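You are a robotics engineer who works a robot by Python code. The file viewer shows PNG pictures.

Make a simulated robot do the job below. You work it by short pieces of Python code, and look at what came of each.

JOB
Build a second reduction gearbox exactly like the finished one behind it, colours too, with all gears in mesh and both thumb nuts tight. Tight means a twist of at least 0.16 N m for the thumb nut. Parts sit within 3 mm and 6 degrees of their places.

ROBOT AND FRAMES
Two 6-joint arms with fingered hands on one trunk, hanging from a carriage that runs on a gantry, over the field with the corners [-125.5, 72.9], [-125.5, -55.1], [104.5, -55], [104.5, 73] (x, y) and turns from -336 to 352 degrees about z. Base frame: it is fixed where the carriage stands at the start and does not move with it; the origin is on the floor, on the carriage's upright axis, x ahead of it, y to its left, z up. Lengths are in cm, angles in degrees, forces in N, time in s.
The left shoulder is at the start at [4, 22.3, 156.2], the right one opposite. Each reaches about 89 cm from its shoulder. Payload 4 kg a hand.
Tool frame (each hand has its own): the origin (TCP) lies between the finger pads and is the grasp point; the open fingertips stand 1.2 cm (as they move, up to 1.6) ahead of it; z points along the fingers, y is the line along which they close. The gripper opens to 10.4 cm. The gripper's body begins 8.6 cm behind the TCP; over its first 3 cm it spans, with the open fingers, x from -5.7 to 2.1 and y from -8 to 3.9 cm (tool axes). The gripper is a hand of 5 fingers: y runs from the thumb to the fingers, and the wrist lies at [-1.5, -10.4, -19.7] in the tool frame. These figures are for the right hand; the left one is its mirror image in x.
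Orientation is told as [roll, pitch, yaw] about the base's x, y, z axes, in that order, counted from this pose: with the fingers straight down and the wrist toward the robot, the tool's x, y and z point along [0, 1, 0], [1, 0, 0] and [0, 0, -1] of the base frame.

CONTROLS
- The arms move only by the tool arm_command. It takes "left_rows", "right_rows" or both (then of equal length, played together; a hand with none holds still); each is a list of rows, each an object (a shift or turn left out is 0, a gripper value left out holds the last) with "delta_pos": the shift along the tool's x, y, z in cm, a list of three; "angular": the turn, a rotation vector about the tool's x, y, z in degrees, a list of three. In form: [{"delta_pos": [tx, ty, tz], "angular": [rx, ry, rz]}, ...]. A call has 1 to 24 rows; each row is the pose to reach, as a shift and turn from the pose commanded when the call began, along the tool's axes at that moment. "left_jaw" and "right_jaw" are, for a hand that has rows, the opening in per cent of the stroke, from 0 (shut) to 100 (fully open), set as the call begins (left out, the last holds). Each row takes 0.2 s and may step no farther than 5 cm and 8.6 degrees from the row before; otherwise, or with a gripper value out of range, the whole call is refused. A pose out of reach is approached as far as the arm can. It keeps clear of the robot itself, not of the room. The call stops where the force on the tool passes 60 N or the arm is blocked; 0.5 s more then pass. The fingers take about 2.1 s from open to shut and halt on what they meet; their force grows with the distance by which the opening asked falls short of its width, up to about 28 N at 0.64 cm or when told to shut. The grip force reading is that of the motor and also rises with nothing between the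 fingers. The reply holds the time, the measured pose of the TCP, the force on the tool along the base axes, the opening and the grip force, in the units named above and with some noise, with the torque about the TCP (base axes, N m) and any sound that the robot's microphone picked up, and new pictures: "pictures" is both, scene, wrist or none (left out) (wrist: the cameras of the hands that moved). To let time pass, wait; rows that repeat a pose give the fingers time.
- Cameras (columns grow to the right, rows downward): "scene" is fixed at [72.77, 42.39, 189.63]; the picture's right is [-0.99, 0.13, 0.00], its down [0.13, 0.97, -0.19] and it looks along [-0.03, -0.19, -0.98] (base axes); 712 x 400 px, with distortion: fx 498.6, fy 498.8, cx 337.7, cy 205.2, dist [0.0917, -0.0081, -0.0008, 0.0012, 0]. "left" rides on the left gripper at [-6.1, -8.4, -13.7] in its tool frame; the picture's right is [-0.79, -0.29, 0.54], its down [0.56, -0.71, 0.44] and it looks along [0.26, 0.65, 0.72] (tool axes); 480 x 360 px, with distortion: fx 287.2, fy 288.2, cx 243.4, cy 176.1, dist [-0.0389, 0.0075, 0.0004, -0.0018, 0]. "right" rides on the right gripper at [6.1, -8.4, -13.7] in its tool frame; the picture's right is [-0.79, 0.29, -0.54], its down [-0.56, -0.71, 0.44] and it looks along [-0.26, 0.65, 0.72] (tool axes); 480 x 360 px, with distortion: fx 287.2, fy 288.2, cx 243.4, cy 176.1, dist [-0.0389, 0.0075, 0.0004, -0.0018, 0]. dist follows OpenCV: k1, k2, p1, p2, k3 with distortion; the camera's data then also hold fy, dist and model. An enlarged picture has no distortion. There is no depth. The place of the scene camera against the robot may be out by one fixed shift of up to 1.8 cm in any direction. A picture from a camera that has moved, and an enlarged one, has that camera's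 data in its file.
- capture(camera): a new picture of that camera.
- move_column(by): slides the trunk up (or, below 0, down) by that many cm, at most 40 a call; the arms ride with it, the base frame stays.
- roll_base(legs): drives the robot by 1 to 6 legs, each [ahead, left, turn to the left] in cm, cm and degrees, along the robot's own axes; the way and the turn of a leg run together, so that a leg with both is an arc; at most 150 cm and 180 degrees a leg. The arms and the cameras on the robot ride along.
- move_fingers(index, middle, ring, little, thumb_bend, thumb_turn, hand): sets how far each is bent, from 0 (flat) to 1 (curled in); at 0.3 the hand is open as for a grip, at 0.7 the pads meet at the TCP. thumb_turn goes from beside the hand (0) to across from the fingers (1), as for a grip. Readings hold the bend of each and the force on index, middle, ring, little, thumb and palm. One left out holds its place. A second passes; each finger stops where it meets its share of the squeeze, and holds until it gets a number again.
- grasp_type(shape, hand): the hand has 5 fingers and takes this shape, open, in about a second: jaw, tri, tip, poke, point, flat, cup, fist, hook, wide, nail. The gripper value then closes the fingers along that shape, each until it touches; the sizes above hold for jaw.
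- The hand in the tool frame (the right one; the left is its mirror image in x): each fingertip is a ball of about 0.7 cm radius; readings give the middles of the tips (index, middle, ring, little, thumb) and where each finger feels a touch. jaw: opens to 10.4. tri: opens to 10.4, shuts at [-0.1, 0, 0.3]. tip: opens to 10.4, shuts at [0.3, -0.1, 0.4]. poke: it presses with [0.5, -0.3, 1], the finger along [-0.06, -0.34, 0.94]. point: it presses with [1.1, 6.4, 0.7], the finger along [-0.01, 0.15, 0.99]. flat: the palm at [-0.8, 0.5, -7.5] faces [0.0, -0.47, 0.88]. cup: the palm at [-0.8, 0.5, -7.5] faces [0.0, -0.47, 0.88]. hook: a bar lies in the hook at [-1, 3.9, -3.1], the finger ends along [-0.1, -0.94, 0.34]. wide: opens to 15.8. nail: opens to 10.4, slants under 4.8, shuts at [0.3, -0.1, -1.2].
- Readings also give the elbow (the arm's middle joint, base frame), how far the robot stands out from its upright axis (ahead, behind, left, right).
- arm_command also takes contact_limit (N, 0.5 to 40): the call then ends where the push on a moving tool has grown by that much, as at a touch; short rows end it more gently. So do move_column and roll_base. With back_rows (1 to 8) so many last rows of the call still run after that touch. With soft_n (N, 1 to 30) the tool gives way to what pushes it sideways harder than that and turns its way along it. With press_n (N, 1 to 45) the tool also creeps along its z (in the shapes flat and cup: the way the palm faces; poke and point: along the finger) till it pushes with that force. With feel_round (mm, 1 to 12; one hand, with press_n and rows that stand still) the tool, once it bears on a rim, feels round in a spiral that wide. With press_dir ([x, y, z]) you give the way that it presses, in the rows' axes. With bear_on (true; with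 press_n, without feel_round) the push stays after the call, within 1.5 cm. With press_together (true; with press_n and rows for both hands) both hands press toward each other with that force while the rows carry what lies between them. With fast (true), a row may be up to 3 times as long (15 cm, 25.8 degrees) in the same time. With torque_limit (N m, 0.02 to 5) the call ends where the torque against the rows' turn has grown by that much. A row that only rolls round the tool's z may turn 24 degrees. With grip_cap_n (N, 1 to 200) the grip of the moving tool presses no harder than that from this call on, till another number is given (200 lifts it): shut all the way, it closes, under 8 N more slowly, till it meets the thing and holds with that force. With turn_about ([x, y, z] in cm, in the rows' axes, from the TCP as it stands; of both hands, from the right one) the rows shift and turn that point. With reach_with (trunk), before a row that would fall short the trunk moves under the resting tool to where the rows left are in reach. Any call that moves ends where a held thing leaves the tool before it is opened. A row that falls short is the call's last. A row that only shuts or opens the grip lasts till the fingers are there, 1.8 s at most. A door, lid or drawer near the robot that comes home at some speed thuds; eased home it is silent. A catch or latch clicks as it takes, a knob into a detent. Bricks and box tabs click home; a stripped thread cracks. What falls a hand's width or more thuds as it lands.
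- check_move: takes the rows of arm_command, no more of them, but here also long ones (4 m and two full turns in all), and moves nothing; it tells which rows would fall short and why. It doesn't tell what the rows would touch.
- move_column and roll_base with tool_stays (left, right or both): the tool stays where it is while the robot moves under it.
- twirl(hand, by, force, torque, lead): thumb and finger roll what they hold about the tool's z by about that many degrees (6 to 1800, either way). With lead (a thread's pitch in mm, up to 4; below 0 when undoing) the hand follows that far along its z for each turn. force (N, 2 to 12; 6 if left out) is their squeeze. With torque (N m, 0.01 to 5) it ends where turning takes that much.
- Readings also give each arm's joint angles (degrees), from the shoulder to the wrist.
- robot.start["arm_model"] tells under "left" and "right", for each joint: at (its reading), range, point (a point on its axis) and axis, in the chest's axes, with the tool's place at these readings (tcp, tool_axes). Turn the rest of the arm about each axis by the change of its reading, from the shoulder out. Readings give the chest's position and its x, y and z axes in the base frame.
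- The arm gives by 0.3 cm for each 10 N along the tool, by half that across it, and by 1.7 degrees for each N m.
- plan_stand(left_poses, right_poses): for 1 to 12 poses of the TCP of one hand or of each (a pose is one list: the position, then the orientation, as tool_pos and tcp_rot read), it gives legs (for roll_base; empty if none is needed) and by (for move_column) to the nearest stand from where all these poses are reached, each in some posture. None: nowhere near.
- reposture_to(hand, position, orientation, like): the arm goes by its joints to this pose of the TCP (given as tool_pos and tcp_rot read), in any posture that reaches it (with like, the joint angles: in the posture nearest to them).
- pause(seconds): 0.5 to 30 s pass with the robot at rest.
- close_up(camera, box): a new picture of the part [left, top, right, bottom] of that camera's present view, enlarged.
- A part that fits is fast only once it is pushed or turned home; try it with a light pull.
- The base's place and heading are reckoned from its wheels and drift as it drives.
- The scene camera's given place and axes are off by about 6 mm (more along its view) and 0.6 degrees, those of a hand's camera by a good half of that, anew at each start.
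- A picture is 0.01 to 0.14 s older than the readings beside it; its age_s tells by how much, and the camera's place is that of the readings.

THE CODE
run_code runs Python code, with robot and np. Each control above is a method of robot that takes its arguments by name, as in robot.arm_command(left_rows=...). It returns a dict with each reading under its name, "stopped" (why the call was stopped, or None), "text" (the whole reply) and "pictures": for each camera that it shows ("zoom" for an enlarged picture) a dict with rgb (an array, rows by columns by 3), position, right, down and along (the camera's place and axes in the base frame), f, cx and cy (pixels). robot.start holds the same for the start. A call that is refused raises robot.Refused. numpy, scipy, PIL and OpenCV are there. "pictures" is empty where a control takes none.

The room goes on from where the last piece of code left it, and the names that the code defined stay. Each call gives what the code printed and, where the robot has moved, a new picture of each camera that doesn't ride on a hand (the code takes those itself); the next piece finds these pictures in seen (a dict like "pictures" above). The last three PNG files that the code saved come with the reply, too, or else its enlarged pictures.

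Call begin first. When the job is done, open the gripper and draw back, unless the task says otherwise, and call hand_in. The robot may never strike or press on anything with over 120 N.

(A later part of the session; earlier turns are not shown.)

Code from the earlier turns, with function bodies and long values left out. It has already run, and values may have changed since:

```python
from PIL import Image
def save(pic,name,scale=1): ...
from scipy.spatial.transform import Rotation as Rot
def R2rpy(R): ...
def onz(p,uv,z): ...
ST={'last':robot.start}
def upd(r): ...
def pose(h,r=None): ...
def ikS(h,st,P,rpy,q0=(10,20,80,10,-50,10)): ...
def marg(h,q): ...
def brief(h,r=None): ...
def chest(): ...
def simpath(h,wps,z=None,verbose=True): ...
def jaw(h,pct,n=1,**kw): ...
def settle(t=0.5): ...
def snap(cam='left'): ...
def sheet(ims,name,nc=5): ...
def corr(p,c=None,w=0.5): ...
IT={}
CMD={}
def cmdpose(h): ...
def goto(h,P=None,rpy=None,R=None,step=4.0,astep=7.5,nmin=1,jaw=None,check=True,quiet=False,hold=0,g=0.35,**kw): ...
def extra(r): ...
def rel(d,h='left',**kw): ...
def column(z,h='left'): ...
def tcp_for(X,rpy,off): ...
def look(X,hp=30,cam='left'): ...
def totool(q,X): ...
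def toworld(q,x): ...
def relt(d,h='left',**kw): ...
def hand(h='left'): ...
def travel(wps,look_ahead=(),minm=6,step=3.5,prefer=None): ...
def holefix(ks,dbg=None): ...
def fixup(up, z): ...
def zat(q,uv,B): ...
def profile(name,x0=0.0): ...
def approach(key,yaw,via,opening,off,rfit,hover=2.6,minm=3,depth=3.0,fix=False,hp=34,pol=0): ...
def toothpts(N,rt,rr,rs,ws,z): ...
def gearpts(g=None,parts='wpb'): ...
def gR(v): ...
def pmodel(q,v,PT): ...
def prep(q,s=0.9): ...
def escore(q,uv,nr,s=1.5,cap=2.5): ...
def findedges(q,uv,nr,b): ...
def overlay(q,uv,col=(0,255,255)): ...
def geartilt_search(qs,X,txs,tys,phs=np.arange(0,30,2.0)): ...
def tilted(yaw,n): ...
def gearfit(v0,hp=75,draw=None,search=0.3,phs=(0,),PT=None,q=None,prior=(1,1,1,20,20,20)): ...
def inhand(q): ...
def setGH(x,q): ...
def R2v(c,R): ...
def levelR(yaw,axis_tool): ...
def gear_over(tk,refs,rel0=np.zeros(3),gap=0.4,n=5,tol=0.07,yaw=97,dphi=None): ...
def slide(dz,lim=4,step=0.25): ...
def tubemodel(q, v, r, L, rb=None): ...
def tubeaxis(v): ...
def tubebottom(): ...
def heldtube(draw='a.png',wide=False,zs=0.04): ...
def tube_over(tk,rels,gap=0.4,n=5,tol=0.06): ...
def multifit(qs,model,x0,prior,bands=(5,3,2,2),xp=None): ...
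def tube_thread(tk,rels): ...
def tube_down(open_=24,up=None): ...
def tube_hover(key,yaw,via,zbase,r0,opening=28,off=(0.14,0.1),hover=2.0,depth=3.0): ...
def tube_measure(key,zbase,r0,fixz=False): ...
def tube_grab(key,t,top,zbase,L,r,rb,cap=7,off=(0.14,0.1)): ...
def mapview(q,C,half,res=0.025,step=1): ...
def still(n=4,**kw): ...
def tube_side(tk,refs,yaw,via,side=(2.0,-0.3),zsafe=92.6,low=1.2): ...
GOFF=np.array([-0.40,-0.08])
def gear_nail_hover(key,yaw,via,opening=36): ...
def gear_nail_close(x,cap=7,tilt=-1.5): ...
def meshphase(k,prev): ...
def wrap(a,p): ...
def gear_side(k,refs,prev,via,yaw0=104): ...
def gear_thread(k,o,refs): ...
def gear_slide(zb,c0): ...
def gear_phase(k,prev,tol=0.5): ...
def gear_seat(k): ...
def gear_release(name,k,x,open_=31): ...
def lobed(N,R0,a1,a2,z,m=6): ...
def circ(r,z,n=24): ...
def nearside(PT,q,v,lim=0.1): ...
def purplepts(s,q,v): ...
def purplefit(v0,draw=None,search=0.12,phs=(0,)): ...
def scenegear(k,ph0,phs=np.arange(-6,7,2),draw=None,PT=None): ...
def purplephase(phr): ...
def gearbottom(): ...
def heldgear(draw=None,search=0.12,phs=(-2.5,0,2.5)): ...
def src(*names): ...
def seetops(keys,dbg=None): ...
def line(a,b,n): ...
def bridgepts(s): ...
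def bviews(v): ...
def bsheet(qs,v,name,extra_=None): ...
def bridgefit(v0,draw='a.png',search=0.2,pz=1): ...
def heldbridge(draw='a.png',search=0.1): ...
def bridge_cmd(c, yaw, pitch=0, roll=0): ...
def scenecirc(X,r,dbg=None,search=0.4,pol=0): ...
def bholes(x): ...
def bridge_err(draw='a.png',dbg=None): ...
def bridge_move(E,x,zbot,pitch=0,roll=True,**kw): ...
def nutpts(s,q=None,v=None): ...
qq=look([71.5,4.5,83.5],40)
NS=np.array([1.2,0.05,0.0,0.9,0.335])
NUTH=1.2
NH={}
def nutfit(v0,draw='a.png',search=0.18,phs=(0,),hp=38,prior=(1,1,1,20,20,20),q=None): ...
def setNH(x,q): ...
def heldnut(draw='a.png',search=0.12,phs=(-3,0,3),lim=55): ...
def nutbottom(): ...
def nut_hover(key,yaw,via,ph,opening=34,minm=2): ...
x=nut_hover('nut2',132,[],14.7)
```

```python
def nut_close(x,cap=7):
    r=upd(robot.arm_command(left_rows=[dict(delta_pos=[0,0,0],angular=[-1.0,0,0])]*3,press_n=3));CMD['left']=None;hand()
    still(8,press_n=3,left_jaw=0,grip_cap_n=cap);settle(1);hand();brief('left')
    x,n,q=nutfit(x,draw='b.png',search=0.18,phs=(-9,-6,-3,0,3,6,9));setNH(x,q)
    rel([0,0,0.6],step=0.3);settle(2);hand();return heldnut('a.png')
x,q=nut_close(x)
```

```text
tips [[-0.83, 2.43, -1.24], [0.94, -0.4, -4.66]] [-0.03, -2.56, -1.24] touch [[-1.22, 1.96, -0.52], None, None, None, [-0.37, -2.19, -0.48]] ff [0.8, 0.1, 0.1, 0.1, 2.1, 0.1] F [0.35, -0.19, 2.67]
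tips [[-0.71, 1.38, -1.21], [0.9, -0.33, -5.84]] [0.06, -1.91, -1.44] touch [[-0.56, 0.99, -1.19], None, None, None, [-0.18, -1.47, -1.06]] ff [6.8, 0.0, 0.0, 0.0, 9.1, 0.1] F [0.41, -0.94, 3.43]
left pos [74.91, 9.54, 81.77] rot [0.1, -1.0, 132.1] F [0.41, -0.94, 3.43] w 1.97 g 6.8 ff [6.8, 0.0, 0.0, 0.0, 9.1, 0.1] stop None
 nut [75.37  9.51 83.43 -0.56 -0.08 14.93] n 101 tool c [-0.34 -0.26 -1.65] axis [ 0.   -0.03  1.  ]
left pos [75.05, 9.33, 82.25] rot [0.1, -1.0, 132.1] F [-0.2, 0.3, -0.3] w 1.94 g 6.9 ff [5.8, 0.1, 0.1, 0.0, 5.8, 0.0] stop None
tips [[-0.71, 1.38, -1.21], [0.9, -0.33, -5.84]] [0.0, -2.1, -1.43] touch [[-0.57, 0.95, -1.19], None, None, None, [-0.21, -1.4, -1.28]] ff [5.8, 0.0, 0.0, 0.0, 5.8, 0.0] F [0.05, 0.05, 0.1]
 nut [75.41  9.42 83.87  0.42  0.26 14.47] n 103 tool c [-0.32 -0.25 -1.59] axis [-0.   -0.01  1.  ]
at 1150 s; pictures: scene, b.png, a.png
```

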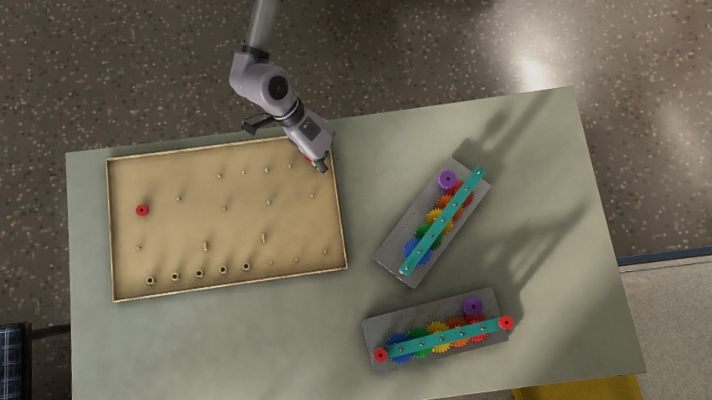

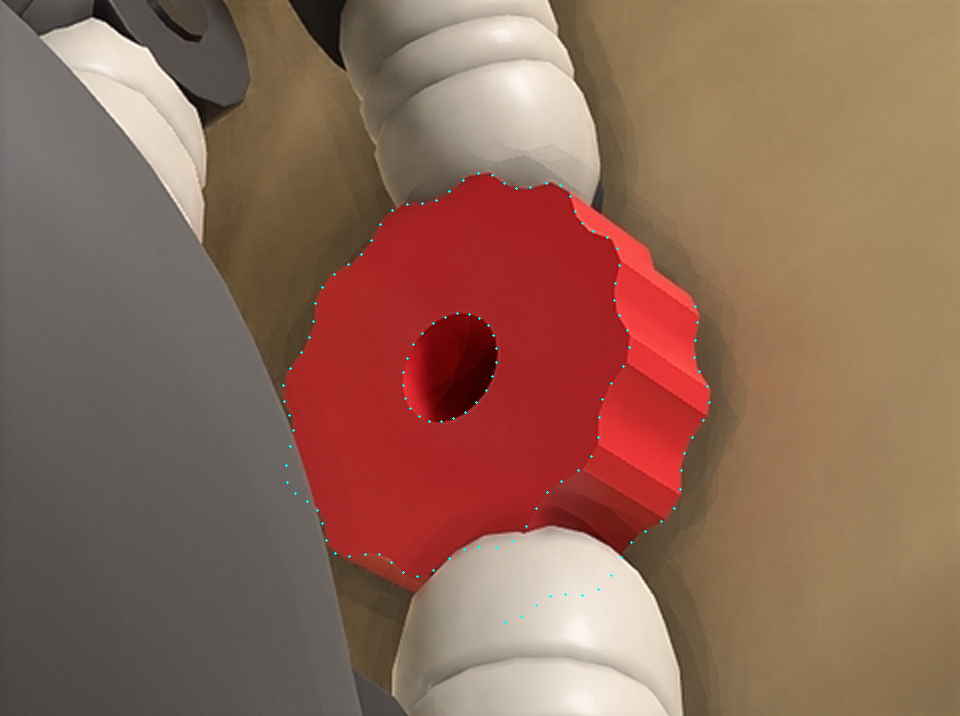

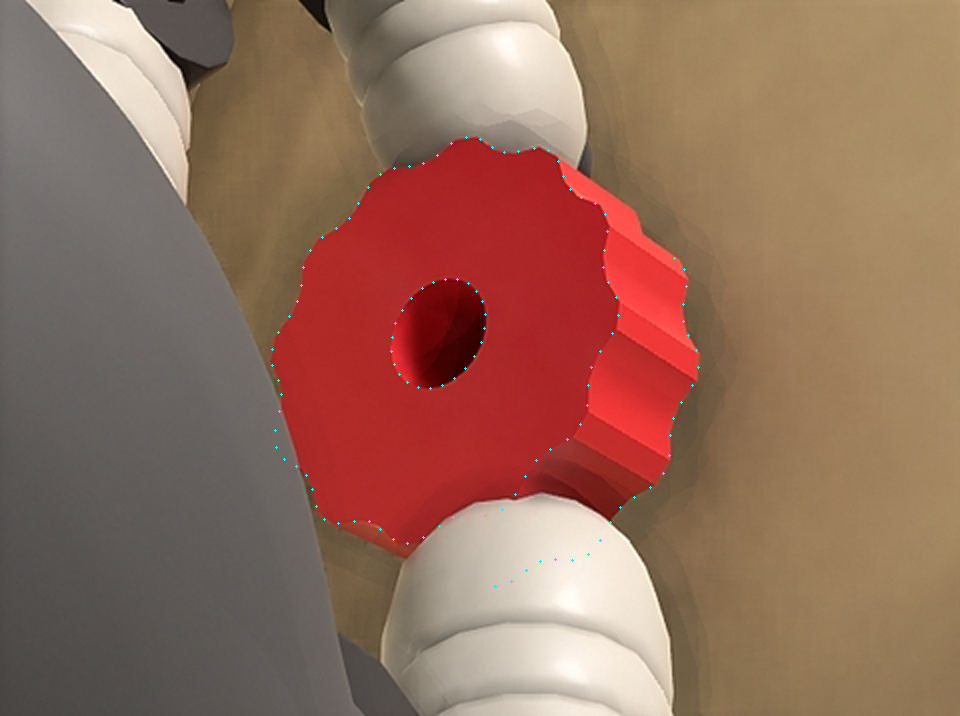

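```python
rel([0,0,94-pose('left')[0][2]],step=1.2);settle();hand();x,q=heldnut()
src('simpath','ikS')
print(robot.start['arm_model']['left']['range'])
```

```text
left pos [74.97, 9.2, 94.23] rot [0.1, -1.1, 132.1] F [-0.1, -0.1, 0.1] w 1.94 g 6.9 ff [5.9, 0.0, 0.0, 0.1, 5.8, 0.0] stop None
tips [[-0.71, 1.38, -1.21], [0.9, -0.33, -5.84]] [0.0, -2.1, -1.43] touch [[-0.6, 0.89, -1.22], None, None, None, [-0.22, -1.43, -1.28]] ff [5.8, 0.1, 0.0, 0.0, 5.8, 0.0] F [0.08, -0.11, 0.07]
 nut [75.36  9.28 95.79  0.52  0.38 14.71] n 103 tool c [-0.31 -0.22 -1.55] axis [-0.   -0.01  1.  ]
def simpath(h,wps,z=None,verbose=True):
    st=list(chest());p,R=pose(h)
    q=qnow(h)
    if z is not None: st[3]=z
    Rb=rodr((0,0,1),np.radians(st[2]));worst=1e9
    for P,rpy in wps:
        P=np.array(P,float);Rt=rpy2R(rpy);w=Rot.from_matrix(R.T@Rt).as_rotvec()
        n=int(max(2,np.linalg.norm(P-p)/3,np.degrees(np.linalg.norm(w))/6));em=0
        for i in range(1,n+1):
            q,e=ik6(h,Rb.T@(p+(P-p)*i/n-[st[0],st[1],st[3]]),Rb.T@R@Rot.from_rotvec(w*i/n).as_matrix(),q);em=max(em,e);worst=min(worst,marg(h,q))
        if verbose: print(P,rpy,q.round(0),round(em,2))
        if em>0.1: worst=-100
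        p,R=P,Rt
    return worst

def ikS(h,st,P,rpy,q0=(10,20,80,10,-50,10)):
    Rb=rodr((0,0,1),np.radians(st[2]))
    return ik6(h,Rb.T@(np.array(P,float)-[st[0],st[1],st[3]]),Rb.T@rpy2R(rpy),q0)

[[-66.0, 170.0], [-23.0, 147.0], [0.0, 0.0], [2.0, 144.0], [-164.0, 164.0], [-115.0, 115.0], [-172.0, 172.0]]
at 1153 s; pictures: scene, a.png
```

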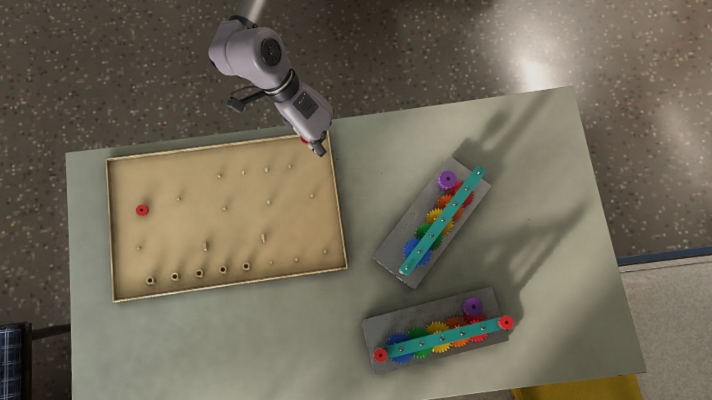

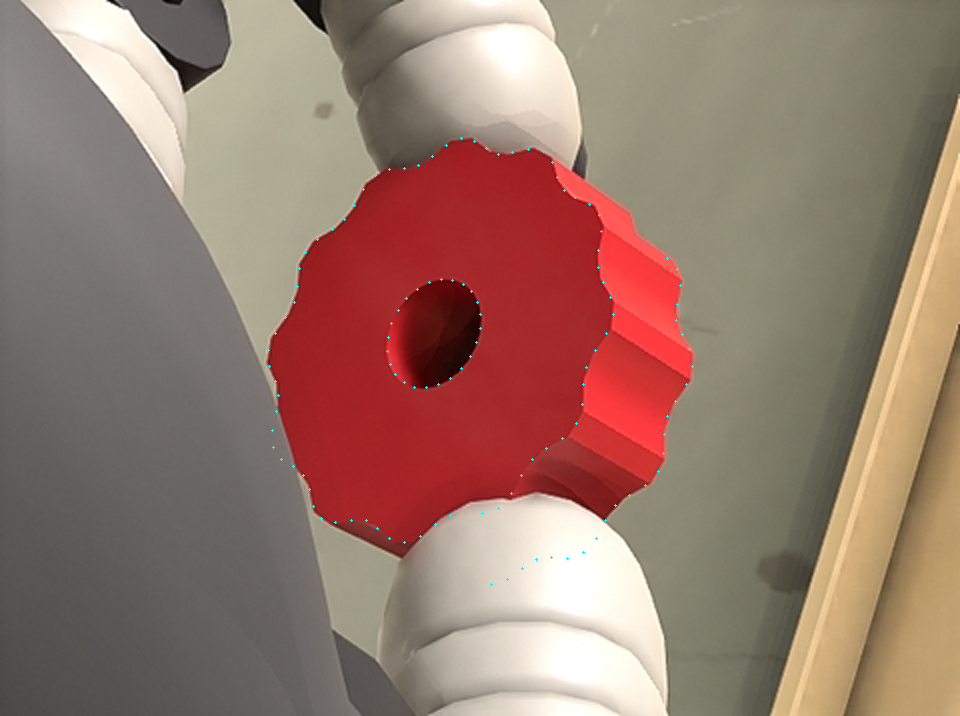

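```python
def yawrange(P,zt,y0=120,m0=5):
    st=list(chest());st[3]=zt;q0,e=ikS('left',st,P,[0,0,y0],(-20,50,70,60,-40,20))
    if e>0.1: return None
    out=[]
    for s in (-1,1):
        q=q0.copy();y=y0
        while abs(y-y0)<200:
            q2,e=ikS('left',st,P,[0,0,y+s*3],q)
            if e>0.1 or marg('left',q2)<m0 or np.abs(q2-q).max()>14: break
            q=q2;y+=s*3
        out.append((y,q.round(0).tolist()))
    return out
for key in ('stA','stB'):
    for zt in (132,135,138,141,144,147,150,153):
        print(key,zt,yawrange(np.r_[IT[key][:2],90.6],zt))
```

```text
stA 132 None
stA 135 None
stA 138 None
stA 141 [(96, [-47.0, 70.0, 75.0, 28.0, -6.0, 65.0]), (237, [33.0, 42.0, 22.0, 10.0, -93.0, 134.0])]
stA 144 [(90, [-36.0, 65.0, 73.0, 69.0, -12.0, 11.0]), (225, [26.0, 41.0, 28.0, 8.0, -88.0, 128.0])]
stA 147 [(57, [5.0, 57.0, 28.0, 111.0, -54.0, -87.0]), (216, [25.0, 38.0, 24.0, 4.0, -79.0, 123.0])]
stA 150 [(69, [2.0, 54.0, 30.0, 110.0, -44.0, -77.0]), (204, [22.0, 36.0, 23.0, 1.0, -69.0, 116.0])]
stA 153 [(81, [6.0, 50.0, 25.0, 107.0, -35.0, -70.0]), (189, [18.0, 35.0, 23.0, -3.0, -57.0, 109.0])]
stB 132 [(27, [46.0, 47.0, 31.0, 68.0, -81.0, -82.0]), (198, [52.0, 26.0, 23.0, -19.0, -92.0, 111.0])]
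stB 135 [(33, [42.0, 46.0, 31.0, 69.0, -75.0, -78.0]), (192, [49.0, 26.0, 23.0, -19.0, -86.0, 108.0])]
stB 138 [(39, [42.0, 45.0, 27.0, 69.0, -68.0, -77.0]), (183, [44.0, 25.0, 26.0, -19.0, -80.0, 103.0])]
stB 141 [(48, [36.0, 43.0, 31.0, 69.0, -60.0, -68.0]), (177, [44.0, 25.0, 21.0, -21.0, -71.0, 101.0])]
stB 144 [(57, [34.0, 41.0, 29.0, 68.0, -52.0, -61.0]), (165, [39.0, 25.0, 24.0, -20.0, -63.0, 93.0])]
stB 147 [(69, [32.0, 38.0, 29.0, 62.0, -42.0, -48.0]), (153, [36.0, 25.0, 21.0, -21.0, -51.0, 86.0])]
stB 150 [(84, [34.0, 34.0, 22.0, 51.0, -30.0, -31.0]), (132, [32.0, 26.0, 20.0, -15.0, -34.0, 67.0])]
stB 153 None
at 1153 s; pictures: none, as the robot has not moved
```

```python
def nut_side(tk,refs,yaw,via,side=(2.6,-0.3),zt=None,la_yaw=None):
    Rp=levelR(yaw,-NH['R'][:,2]);rp=R2rpy(Rp);Pa=IT[tk]+[0,0,1.2]-Rp@nutbottom();s_=Rp@np.array([side[0],side[1],0]);s_[2]=0
    if zt: column(zt)
    wps=via+[(np.r_[Pa[:2]+s_[:2],93.5],rp),(Pa+s_,rp)];m=simpath('left',wps+[(Pa,rp),(Pa-[0,0,2],rp)],verbose=False);print('margin',m)
    if m<5: raise RuntimeError('margin')
    for P_,r_ in wps: goto('left',P_,r_,step=2.5,quiet=True)
    settle();hand();x,q=heldnut('a.png');dbg=[];o=seetops([tk]+refs,dbg);sheet(dbg,'c.png');save(snap(),'b.png',2)
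    if tk not in o: raise RuntimeError('target not seen')
    return o
o=nut_side('stA',['t0','t1'],188,[([60,14,94],[0,0,140]),([48,15,94],[0,0,165])],zt=147);print(o,chest())
```

```text
margin 32.43052404827297
tips [[-0.73, 1.38, -1.2], [0.97, -0.3, -5.97]] [-0.04, -2.08, -1.29] touch [[-0.66, 1.0, -1.23], None, None, None, [-0.06, -1.42, -1.29]] ff [5.4, 0.0, 0.0, 0.1, 5.5, 0.0] F [-0.06, -0.23, -0.03]
 nut [42.19 17.12 93.41 -0.41 -1.31 70.25] n 109 tool c [-0.31 -0.22 -1.49] axis [ 0.01 -0.03  1.  ]
 tops {'stA': [-0.02, 0.07], 't0': [-0.08, 0.1], 't1': [-0.11, 0.08]}
{'stA': array([-0.02,  0.07,  0.  ]), 't0': array([-0.08,  0.1 ,  0.  ]), 't1': array([-0.11,  0.08,  0.  ])} (97.51, -34.81, np.float64(65.73149894771298), 146.69)
at 1159 s; pictures: scene, a.png, c.png, b.png
```

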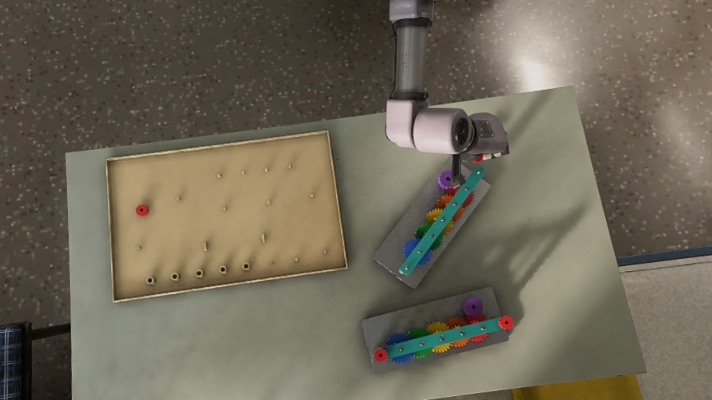

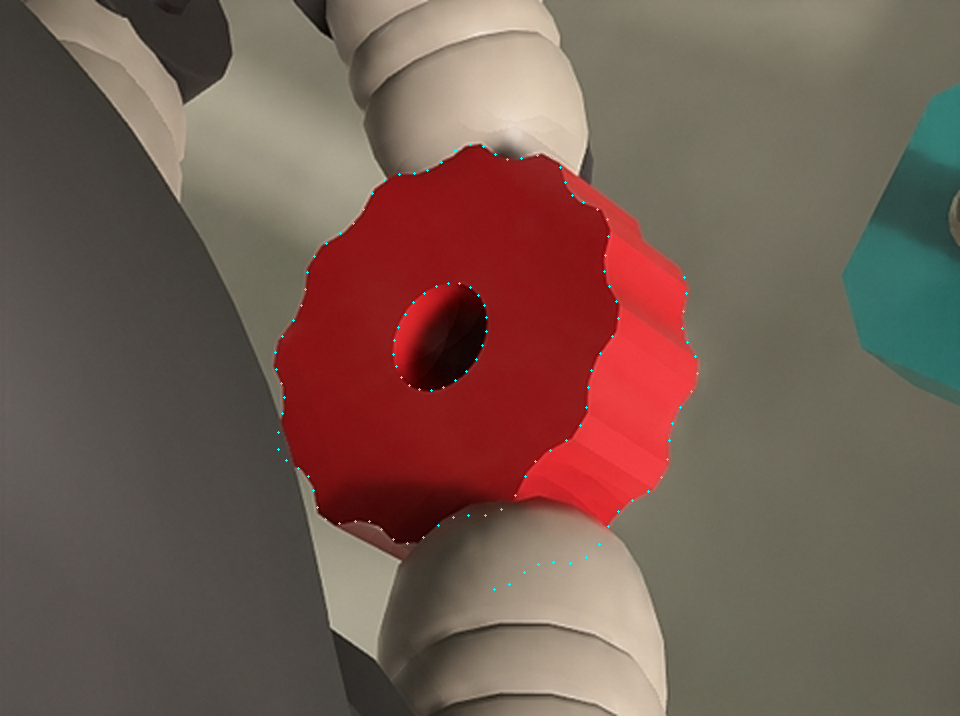

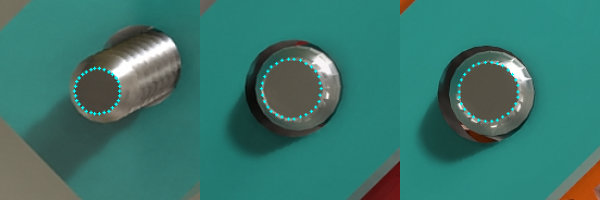

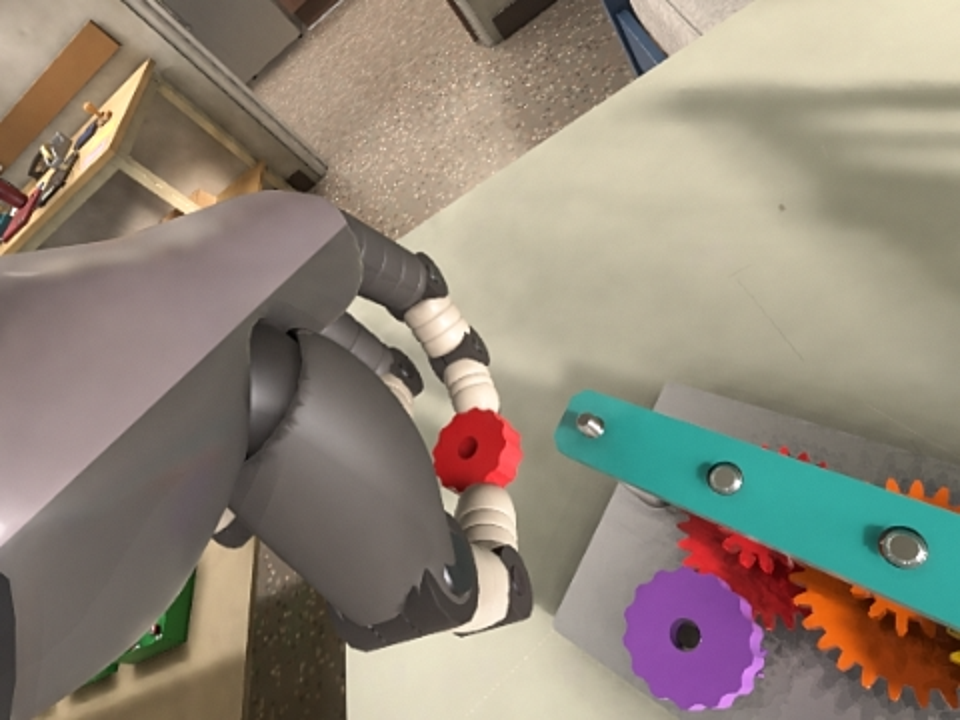

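```python
for k in ('stA','stB'): IT[k][2]=91.0
for k in range(5): IT['t%d'%k][2]=90.48
o=seetops(['stA','t0','t1'])
def nut_over(tk,rels,gap=0.3,n=6,tol=0.05):
    for i in range(n):
        settle();x,q=heldnut('a.png');o=seetops(list(rels))
        if not o: raise RuntimeError('no ref')
        T=IT[tk]+np.mean([o[k]+rels[k] for k in o],0);B=toworld(q,nutbottom());e=T+[0,0,gap]-B;tilt=np.hypot(x[3],x[4]);print(' err',e,'tilt %.1f'%tilt)
        if (np.linalg.norm(e[:2])<tol and abs(e[2])<0.15 and tilt<1.0) or i==n-1: break
        pc,Rc=cmdpose('left');Rn=Rc if tilt<0.7 else Rot.from_rotvec(-np.radians([x[3],x[4],0])).as_matrix()@Rc
        if np.linalg.norm(e[:2])>1: e[2]=min(0,e[2]+0.4)
        goto('left',pc+Rc@nutbottom()+e-Rn@nutbottom(),R=Rn,step=1.0,astep=2,g=0,quiet=True,check=False)
    return e,x
def nut_state(tk,rels,draw='a.png'):
    x,q=heldnut(draw,phs=(-6,-3,0,3,6));o=seetops(list(rels));T=IT[tk]+(np.mean([o[k]+rels[k] for k in o],0) if o else 0);d=toworld(q,nutbottom())-T;print(' nut bottom - stud top',d,'tilt',x[3:5],'F',ST['last'].get('left_mean force'),'T',ST['last']['left_ft_torque']);return d,x
rels={k:o['stA']-o[k] for k in ('t0','t1')}
e,x=nut_over('stA',rels)
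r=rel([e[0],e[1],e[2]-0.3-0.55],step=0.06,contact_limit=2.4);settle();hand();d,x=nut_state('stA',rels);save(snap(),'b.png',2)
```

```text
tops {'stA': [-0.05, 0.06], 't0': [-0.1, 0.1], 't1': [-0.12, 0.08]}
 nut [42.2  17.12 93.42 -0.53 -1.51 70.37] n 110 tool c [-0.31 -0.22 -1.49] axis [ 0.01 -0.03  1.  ]
 tops {'t0': [-0.1, 0.1], 't1': [-0.11, 0.08]}
 err [-0.68  2.72 -0.92] tilt 1.6
 nut [41.63 19.97 92.95  0.07 -0.05 70.35] n 108 tool c [-0.32 -0.24 -1.51] axis [ 0.01 -0.03  1.  ]
 tops {'t0': [-0.08, 0.08], 't1': [-0.1, 0.08]}
 err [-0.07 -0.15 -0.45] tilt 0.1
 nut [41.43 19.91 92.56  0.12 -0.02 70.35] n 108 tool c [-0.32 -0.24 -1.51] axis [ 0.01 -0.03  1.  ]
 tops {'t0': [-0.14, 0.12], 't1': [-0.18, 0.1]}
 err [ 0.07 -0.06 -0.06] tilt 0.1
 nut [41.59 19.7  92.41  0.07 -0.14 70.4 ] n 106 tool c [-0.32 -0.25 -1.52] axis [ 0.01 -0.04  1.  ]
 tops {'t0': [-0.07, 0.07], 't1': [-0.1, 0.04]}
 err [-0.02  0.09  0.09] tilt 0.2
 nut [41.67 19.93 92.48  0.15 -0.04 70.3 ] n 107 tool c [-0.32 -0.25 -1.52] axis [ 0.01 -0.03  1.  ]
 tops {'t0': [-0.03, 0.17], 't1': [-0.06, 0.16]}
 err [-0.05 -0.03  0.02] tilt 0.2
 nut [41.51 19.86 92.63  0.46 -0.68 72.19] n 107 tool c [-0.36 -0.24 -1.54] axis [ 0.   -0.05  1.  ]
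 tops {'t0': [-0.1, 0.04], 't1': [-0.12, 0.04]}
 err [ 0.02 -0.09 -0.13] tilt 0.8
left pos [41.37, 19.43, 90.26] rot [-0.5, -1.9, -172.3] F [-0.8, 1.6, -0.4] w 1.84 g 7.2 ff [6.0, 0.0, 0.0, 0.0, 5.5, 0.0] stop stopped in row 15 (left hand): the force on the tool changed by as much as was asked; the commanded pose now lies on the row's line, as far along as the tool got
tips [[-0.73, 1.38, -1.2], [0.97, -0.3, -5.97]] [-0.13, -1.96, -1.33] touch [[-0.63, 1.07, -1.16], None, None, None, [-0.21, -1.35, -1.3]] ff [5.9, 0.1, 0.1, 0.0, 5.4, 0.0] F [-0.35, 1.49, -0.4]
 nut [41.55 19.81 91.79 -0.07 -0.32 72.43] n 107 tool c [-0.39 -0.27 -1.52] axis [ 0.01 -0.04  1.  ]
 tops {'t0': [-0.07, 0.08], 't1': [-0.1, 0.07]}
 nut bottom - stud top [-0.02 -0.01 -0.41] tilt [-0.07 -0.32] F [-0.35, 1.49, -0.4] T [-0.03, -0.02, 0.03]
at 1170 s; pictures: scene, a.png, b.png
```

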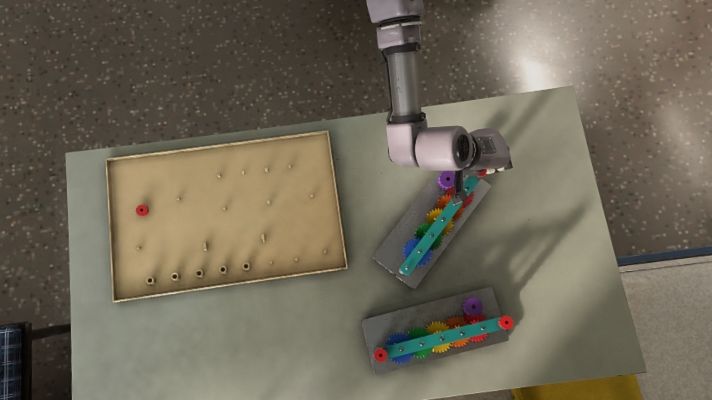

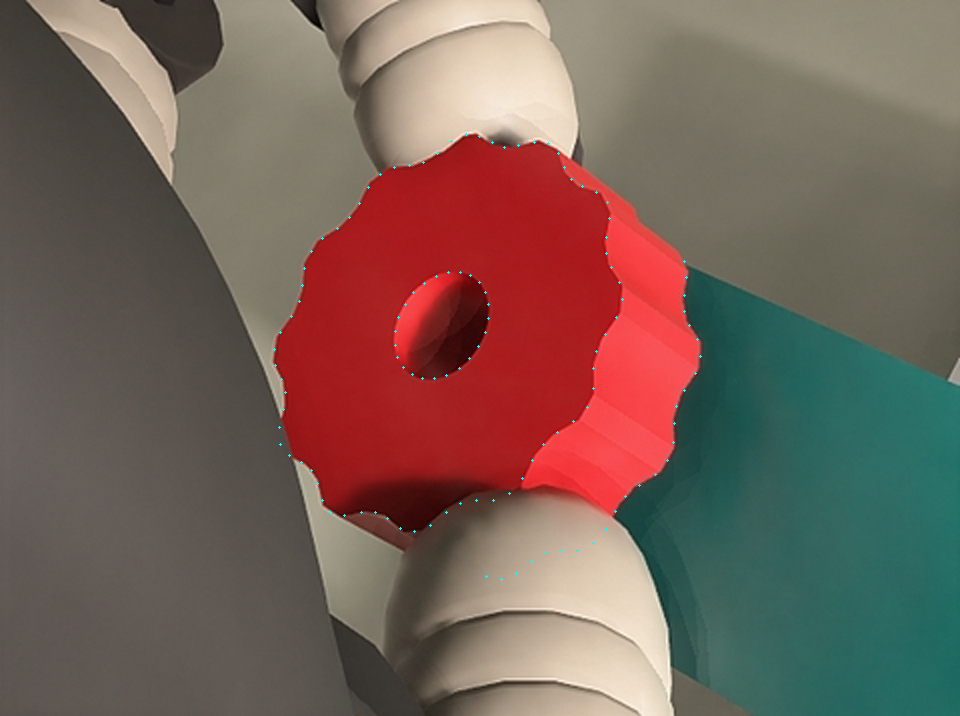

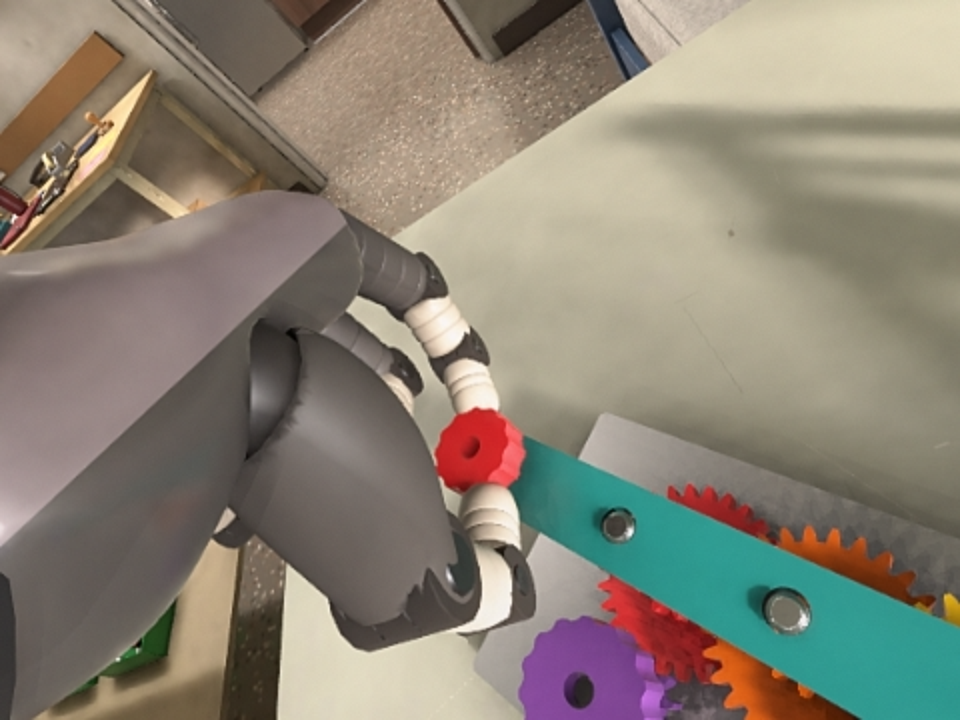

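```python
rel([-0.01,0.07,0],quiet=True);settle();hand();d,x=nut_state('stA',rels)
r=still(6,press_n=2);print(r['text'][:600]);settle();hand();d,x=nut_state('stA',rels)
```

```text
tips [[-0.73, 1.38, -1.2], [0.97, -0.3, -5.97]] [-0.13, -1.96, -1.33] touch [[-0.66, 1.03, -1.24], None, None, None, [-0.18, -1.35, -1.31]] ff [5.7, 0.1, 0.0, 0.1, 5.4, 0.0] F [-0.25, 0.67, -0.36]
 nut [41.55 19.82 91.79 -0.02 -0.38 72.49] n 107 tool c [-0.38 -0.28 -1.53] axis [ 0.01 -0.04  1.  ]
 tops {'t0': [-0.07, 0.09], 't1': [-0.1, 0.07]}
 nut bottom - stud top [-0.01  0.   -0.41] tilt [-0.02 -0.38] F [-0.25, 0.67, -0.36] T [-0.02, -0.01, 0.02]
time: 1171.9
left_tool_pos: [41.29, 19.49, 90.27]
left_tcp_rot: [-0.5, -1.9, -172.3]
left_force: [0.6, 0.7, 2.4]
left_mean force: [0.83, -0.35, 1.73]
left_ft_torque: [0.01, -0.01, -0.01]
left_width: 1.85
left_grasp_force: 7.2
left_shape: nail
left_bend: [0.73, 1.0, 1.0, 1.0, 0.5, 1.0]
left_finger forces: [6.0, 0.0, 0.0, 0.1, 6.6, 0.0]
left_fingertips: [[-0.73, 1.38, -1.2], [0.97, -0.3, -5.97], [2.74, -0.47, -6.54], [4.23, -0.76, -7.14], [-0.02, -1.98, -1.33]]
left_touch: [[-0.66, 0.85, -1.19], -, -, -, [-0.21, -1.46, -1.27]]
left_joint angles: [1.2, 41.0, 0.0, 54.6, 6.1, -74.8, 111.9]
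left_elb
tips [[-0.73, 1.38, -1.2], [0.97, -0.3, -5.97]] [-0.02, -1.98, -1.33] touch [[-0.65, 0.94, -1.24], None, None, None, [-0.26, -1.4, -1.24]] ff [5.9, 0.0, 0.0, 0.0, 6.7, 0.0] F [0.48, -0.35, 2.65]
 nut [41.55 19.8  91.86  0.12 -0.08 72.36] n 106 tool c [-0.34 -0.29 -1.6 ] axis [ 0.01 -0.04  1.  ]
 tops {'t0': [-0.1, 0.05], 't1': [-0.11, 0.05]}
 nut bottom - stud top [-0.    0.02 -0.34] tilt [ 0.12 -0.08] F [0.48, -0.35, 2.65] T [0.01, -0.04, 0.02]
at 1172 s; pictures: scene, a.png
```

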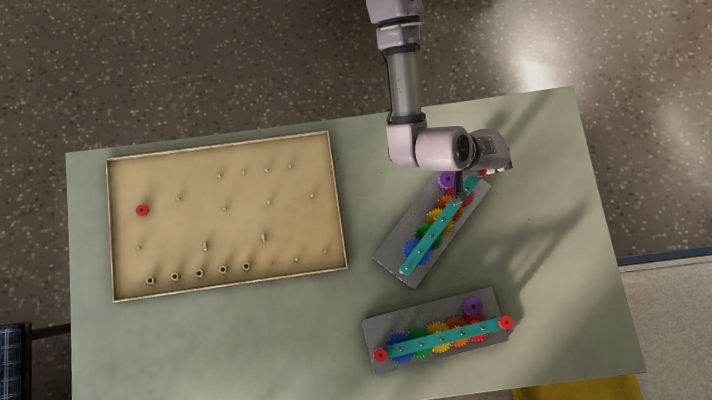

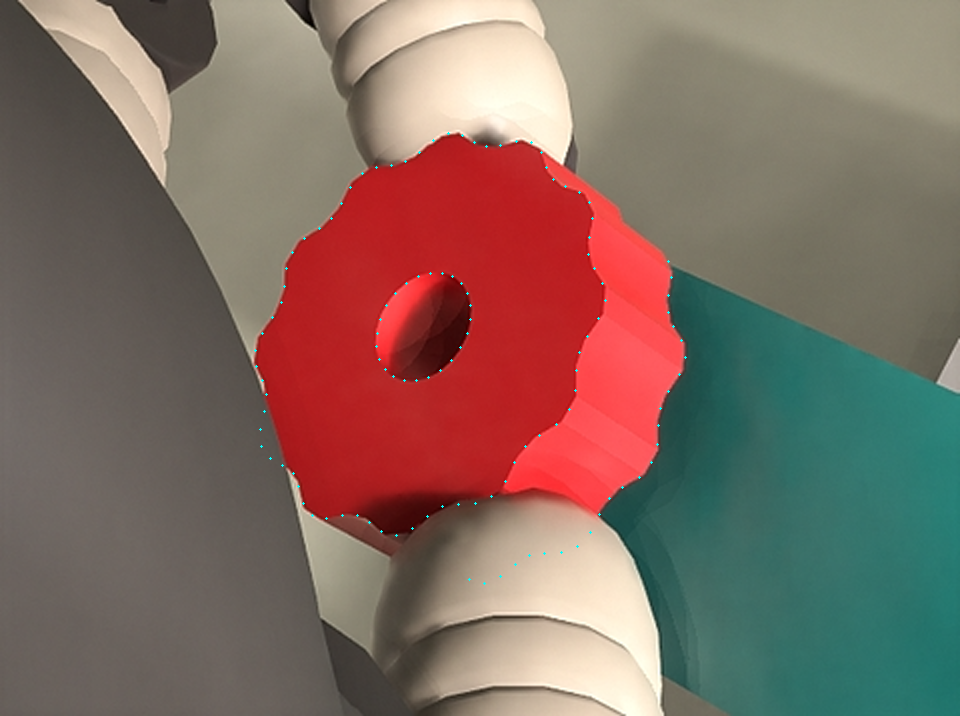

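```python
def wrist_turn(deg,c=None,step=4.0,hold=0,**kw):
    p,R=pose('left');ax=R.T@np.array([0,0,-1.]);n=int(np.ceil(abs(deg)/step));c=(NH['c']-NH['R'][:,2]*0.6) if c is None else c
    rows=[dict(delta_pos=[0,0,0],angular=(ax*deg*(i+1)/n).tolist()) for i in range(n)];rows+=[rows[-1]]*hold
    r=upd(robot.arm_command(left_rows=rows,turn_about=[float(a) for a in c],**kw));CMD['left']=None;extra(r);brief('left');return r
r=wrist_turn(54,press_n=2,torque_limit=0.12);settle();hand();d,x=nut_state('stA',rels);save(snap(),'b.png',2)
```

```text
left pos [41.14, 19.81, 90.06] rot [-0.5, -1.8, 133.8] F [-0.4, -0.8, 1.0] w 1.86 g 7.2 ff [6.2, 0.1, 0.0, 0.0, 6.5, 0.0] stop None
tips [[-0.73, 1.38, -1.2], [0.97, -0.3, -5.97]] [-0.02, -1.98, -1.33] touch [[-0.64, 0.85, -1.21], None, None, None, [-0.11, -1.42, -1.34]] ff [6.2, 0.0, 0.0, 0.0, 7.2, 0.0] F [-0.01, -1.03, 1.6]
 nut [41.6  19.79 91.72  0.08 -0.11 19.46] n 103 tool c [-0.32 -0.3  -1.65] axis [ 0.01 -0.03  1.  ]
 tops {'t0': [0.01, 0.01], 't1': [-0.02, -0.02]}
 nut bottom - stud top [-0.05  0.05 -0.48] tilt [ 0.08 -0.11] F [-0.01, -1.03, 1.6] T [0.03, -0.02, 0.03]
at 1176 s; pictures: scene, a.png, b.png
```

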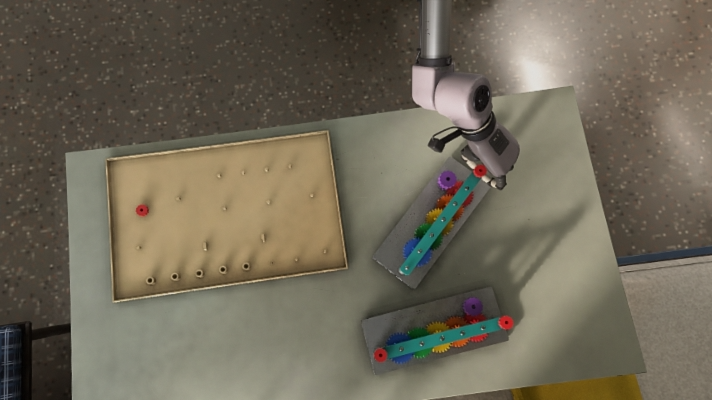

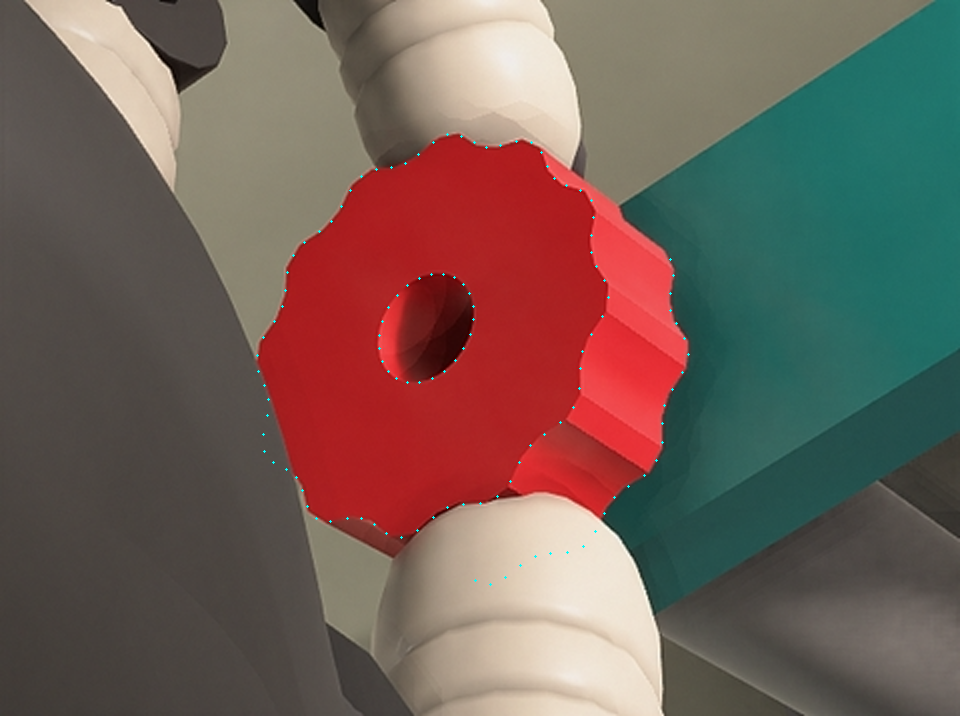

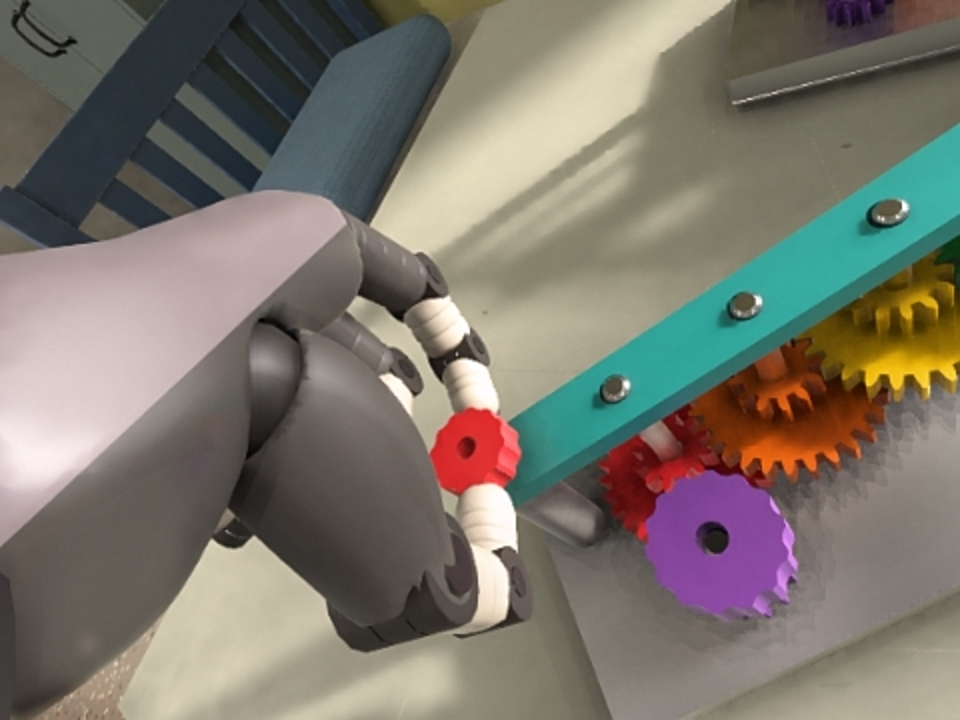

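```python
def nut_height(tk,rels,ph=None,draw='a.png'):
    o=seetops(list(rels));T=IT[tk]+np.mean([o[k]+rels[k] for k in o],0)
    x,n,q=nutfit(np.r_[T[:2],NH.get('ztop',91.75),0,0,0 if ph is None else ph],draw,search=0.18,phs=np.arange(-15,15,3) if ph is None else (-3,0,3),prior=(1,1,0.002,0.002,0.002,20))
    c=np.array(q['position']);d=x[:3]-c;s=((T[:2]-c[:2])@d[:2])/(d[:2]@d[:2]);Pn=c+s*d;NH['ztop']=Pn[2]
    print(' nut top z %.3f'%Pn[2],'side miss',(Pn[:2]-T[:2]).round(3),'phase %.1f'%(x[5]%30),'tool',totool(q,Pn));return Pn,x,q
nut_height('stA',rels)
r=upd(robot.twirl(hand='left',by=360,force=6,torque=0.1,lead=1.0));CMD['left']=None;print(r['text']);settle()
Pn,x,q=nut_height('stA',rels);save(snap(),'b.png',2)
```

```text
tops {'t0': [0.0, 0.01], 't1': [-0.02, -0.02]}
 nut [ 41.63  19.78  91.75   0.     0.   -10.5 ] n 103 tool c [-0.34 -0.32 -1.67] axis [ 0.01 -0.03  1.  ]
 nut top z 91.789 side miss [0.01 0.04] phase 19.5 tool [-0.35 -0.35 -1.71]
time: 1227.8
left_tool_pos: [41.8, 19.54, 90.06]
left_tcp_rot: [0.1, -2.1, 133.1]
left_force: [-0.4, -1.0, 0.0]
left_mean force: [-0.24, 0.01, -0.16]
left_ft_torque: [-0.01, 0.0, -0.01]
left_width: 2.8
left_grasp_force: 0.0
left_shape: nail
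left_bend: [0.71, 0.93, 0.95, 0.96, 0.5, 1.0]
left_finger forces: [0.1, 0.1, 0.0, 0.1, 0.0, 0.0]
left_fingertips: [[-0.79, 2.0, -1.21], [0.93, -0.39, -4.88], [2.67, -0.7, -5.59], [4.23, -0.95, -6.22], [-0.17, -2.02, -1.45]]
left_joint angles: [-23.6, 49.3, 0.0, 69.1, 8.2, -37.2, 85.0]
left_elbow: [52.46, -16.86, 124.84]
right_tool_pos: [146.8, -13.1, 106.67]
right_tcp_rot: [0.2, -0.2, 65.6]
right_force: [0.5, 0.2, 0.4]
right_mean force: [-0.15, 0.0, 0.04]
right_ft_torque: [0.0, -0.03, -0.03]
right_width: 10.36
right_grasp_force: 0.1
right_shape: jaw
right_bend: [0.3, 0.3, 0.3, 0.3, 0.3, 0.98]
right_finger forces: [0.0, 0.0, 0.0, 0.0, 0.0, 0.0]
right_fingertips: [[1.09, 5.84, 0.32], [-1.04, 5.79, 0.51], [-3.06, 5.9, 0.05], [-5.53, 5.55, -1.81], [0.04, -5.9, 0.28]]
right_joint angles: [-16.1, 33.7, 0.0, 129.6, 20.6, -72.5, 21.9]
right_elbow: [134.61, -52.59, 118.49]
trunk travel left (down, up): [-64.0, 16.0]
robot x, y, heading: [97.6, -34.84, 66.0]
stands out: [47.6, 10.0, 78.7, 49.0]
chest position: [97.51, -34.81, 146.69]
chest axes: [[0.411, 0.9116, 0.0], [-0.9116, 0.411, 0.0], [0.0, 0.0, 1.0]]
fingers rolled: 360.0
strokes: 6
 tops {'t0': [0.01, -0.04], 't1': [-0.02, -0.07]}
 nut [41.73 19.7  91.79  0.    0.   12.64] n 89 tool c [-0.08  0.14 -1.73] axis [-0.   -0.04  1.  ]
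 nut top z 91.723 side miss [0.01 0.03] phase 12.6 tool [-0.05  0.19 -1.66]
at 1228 s; pictures: scene, a.png, b.png
```

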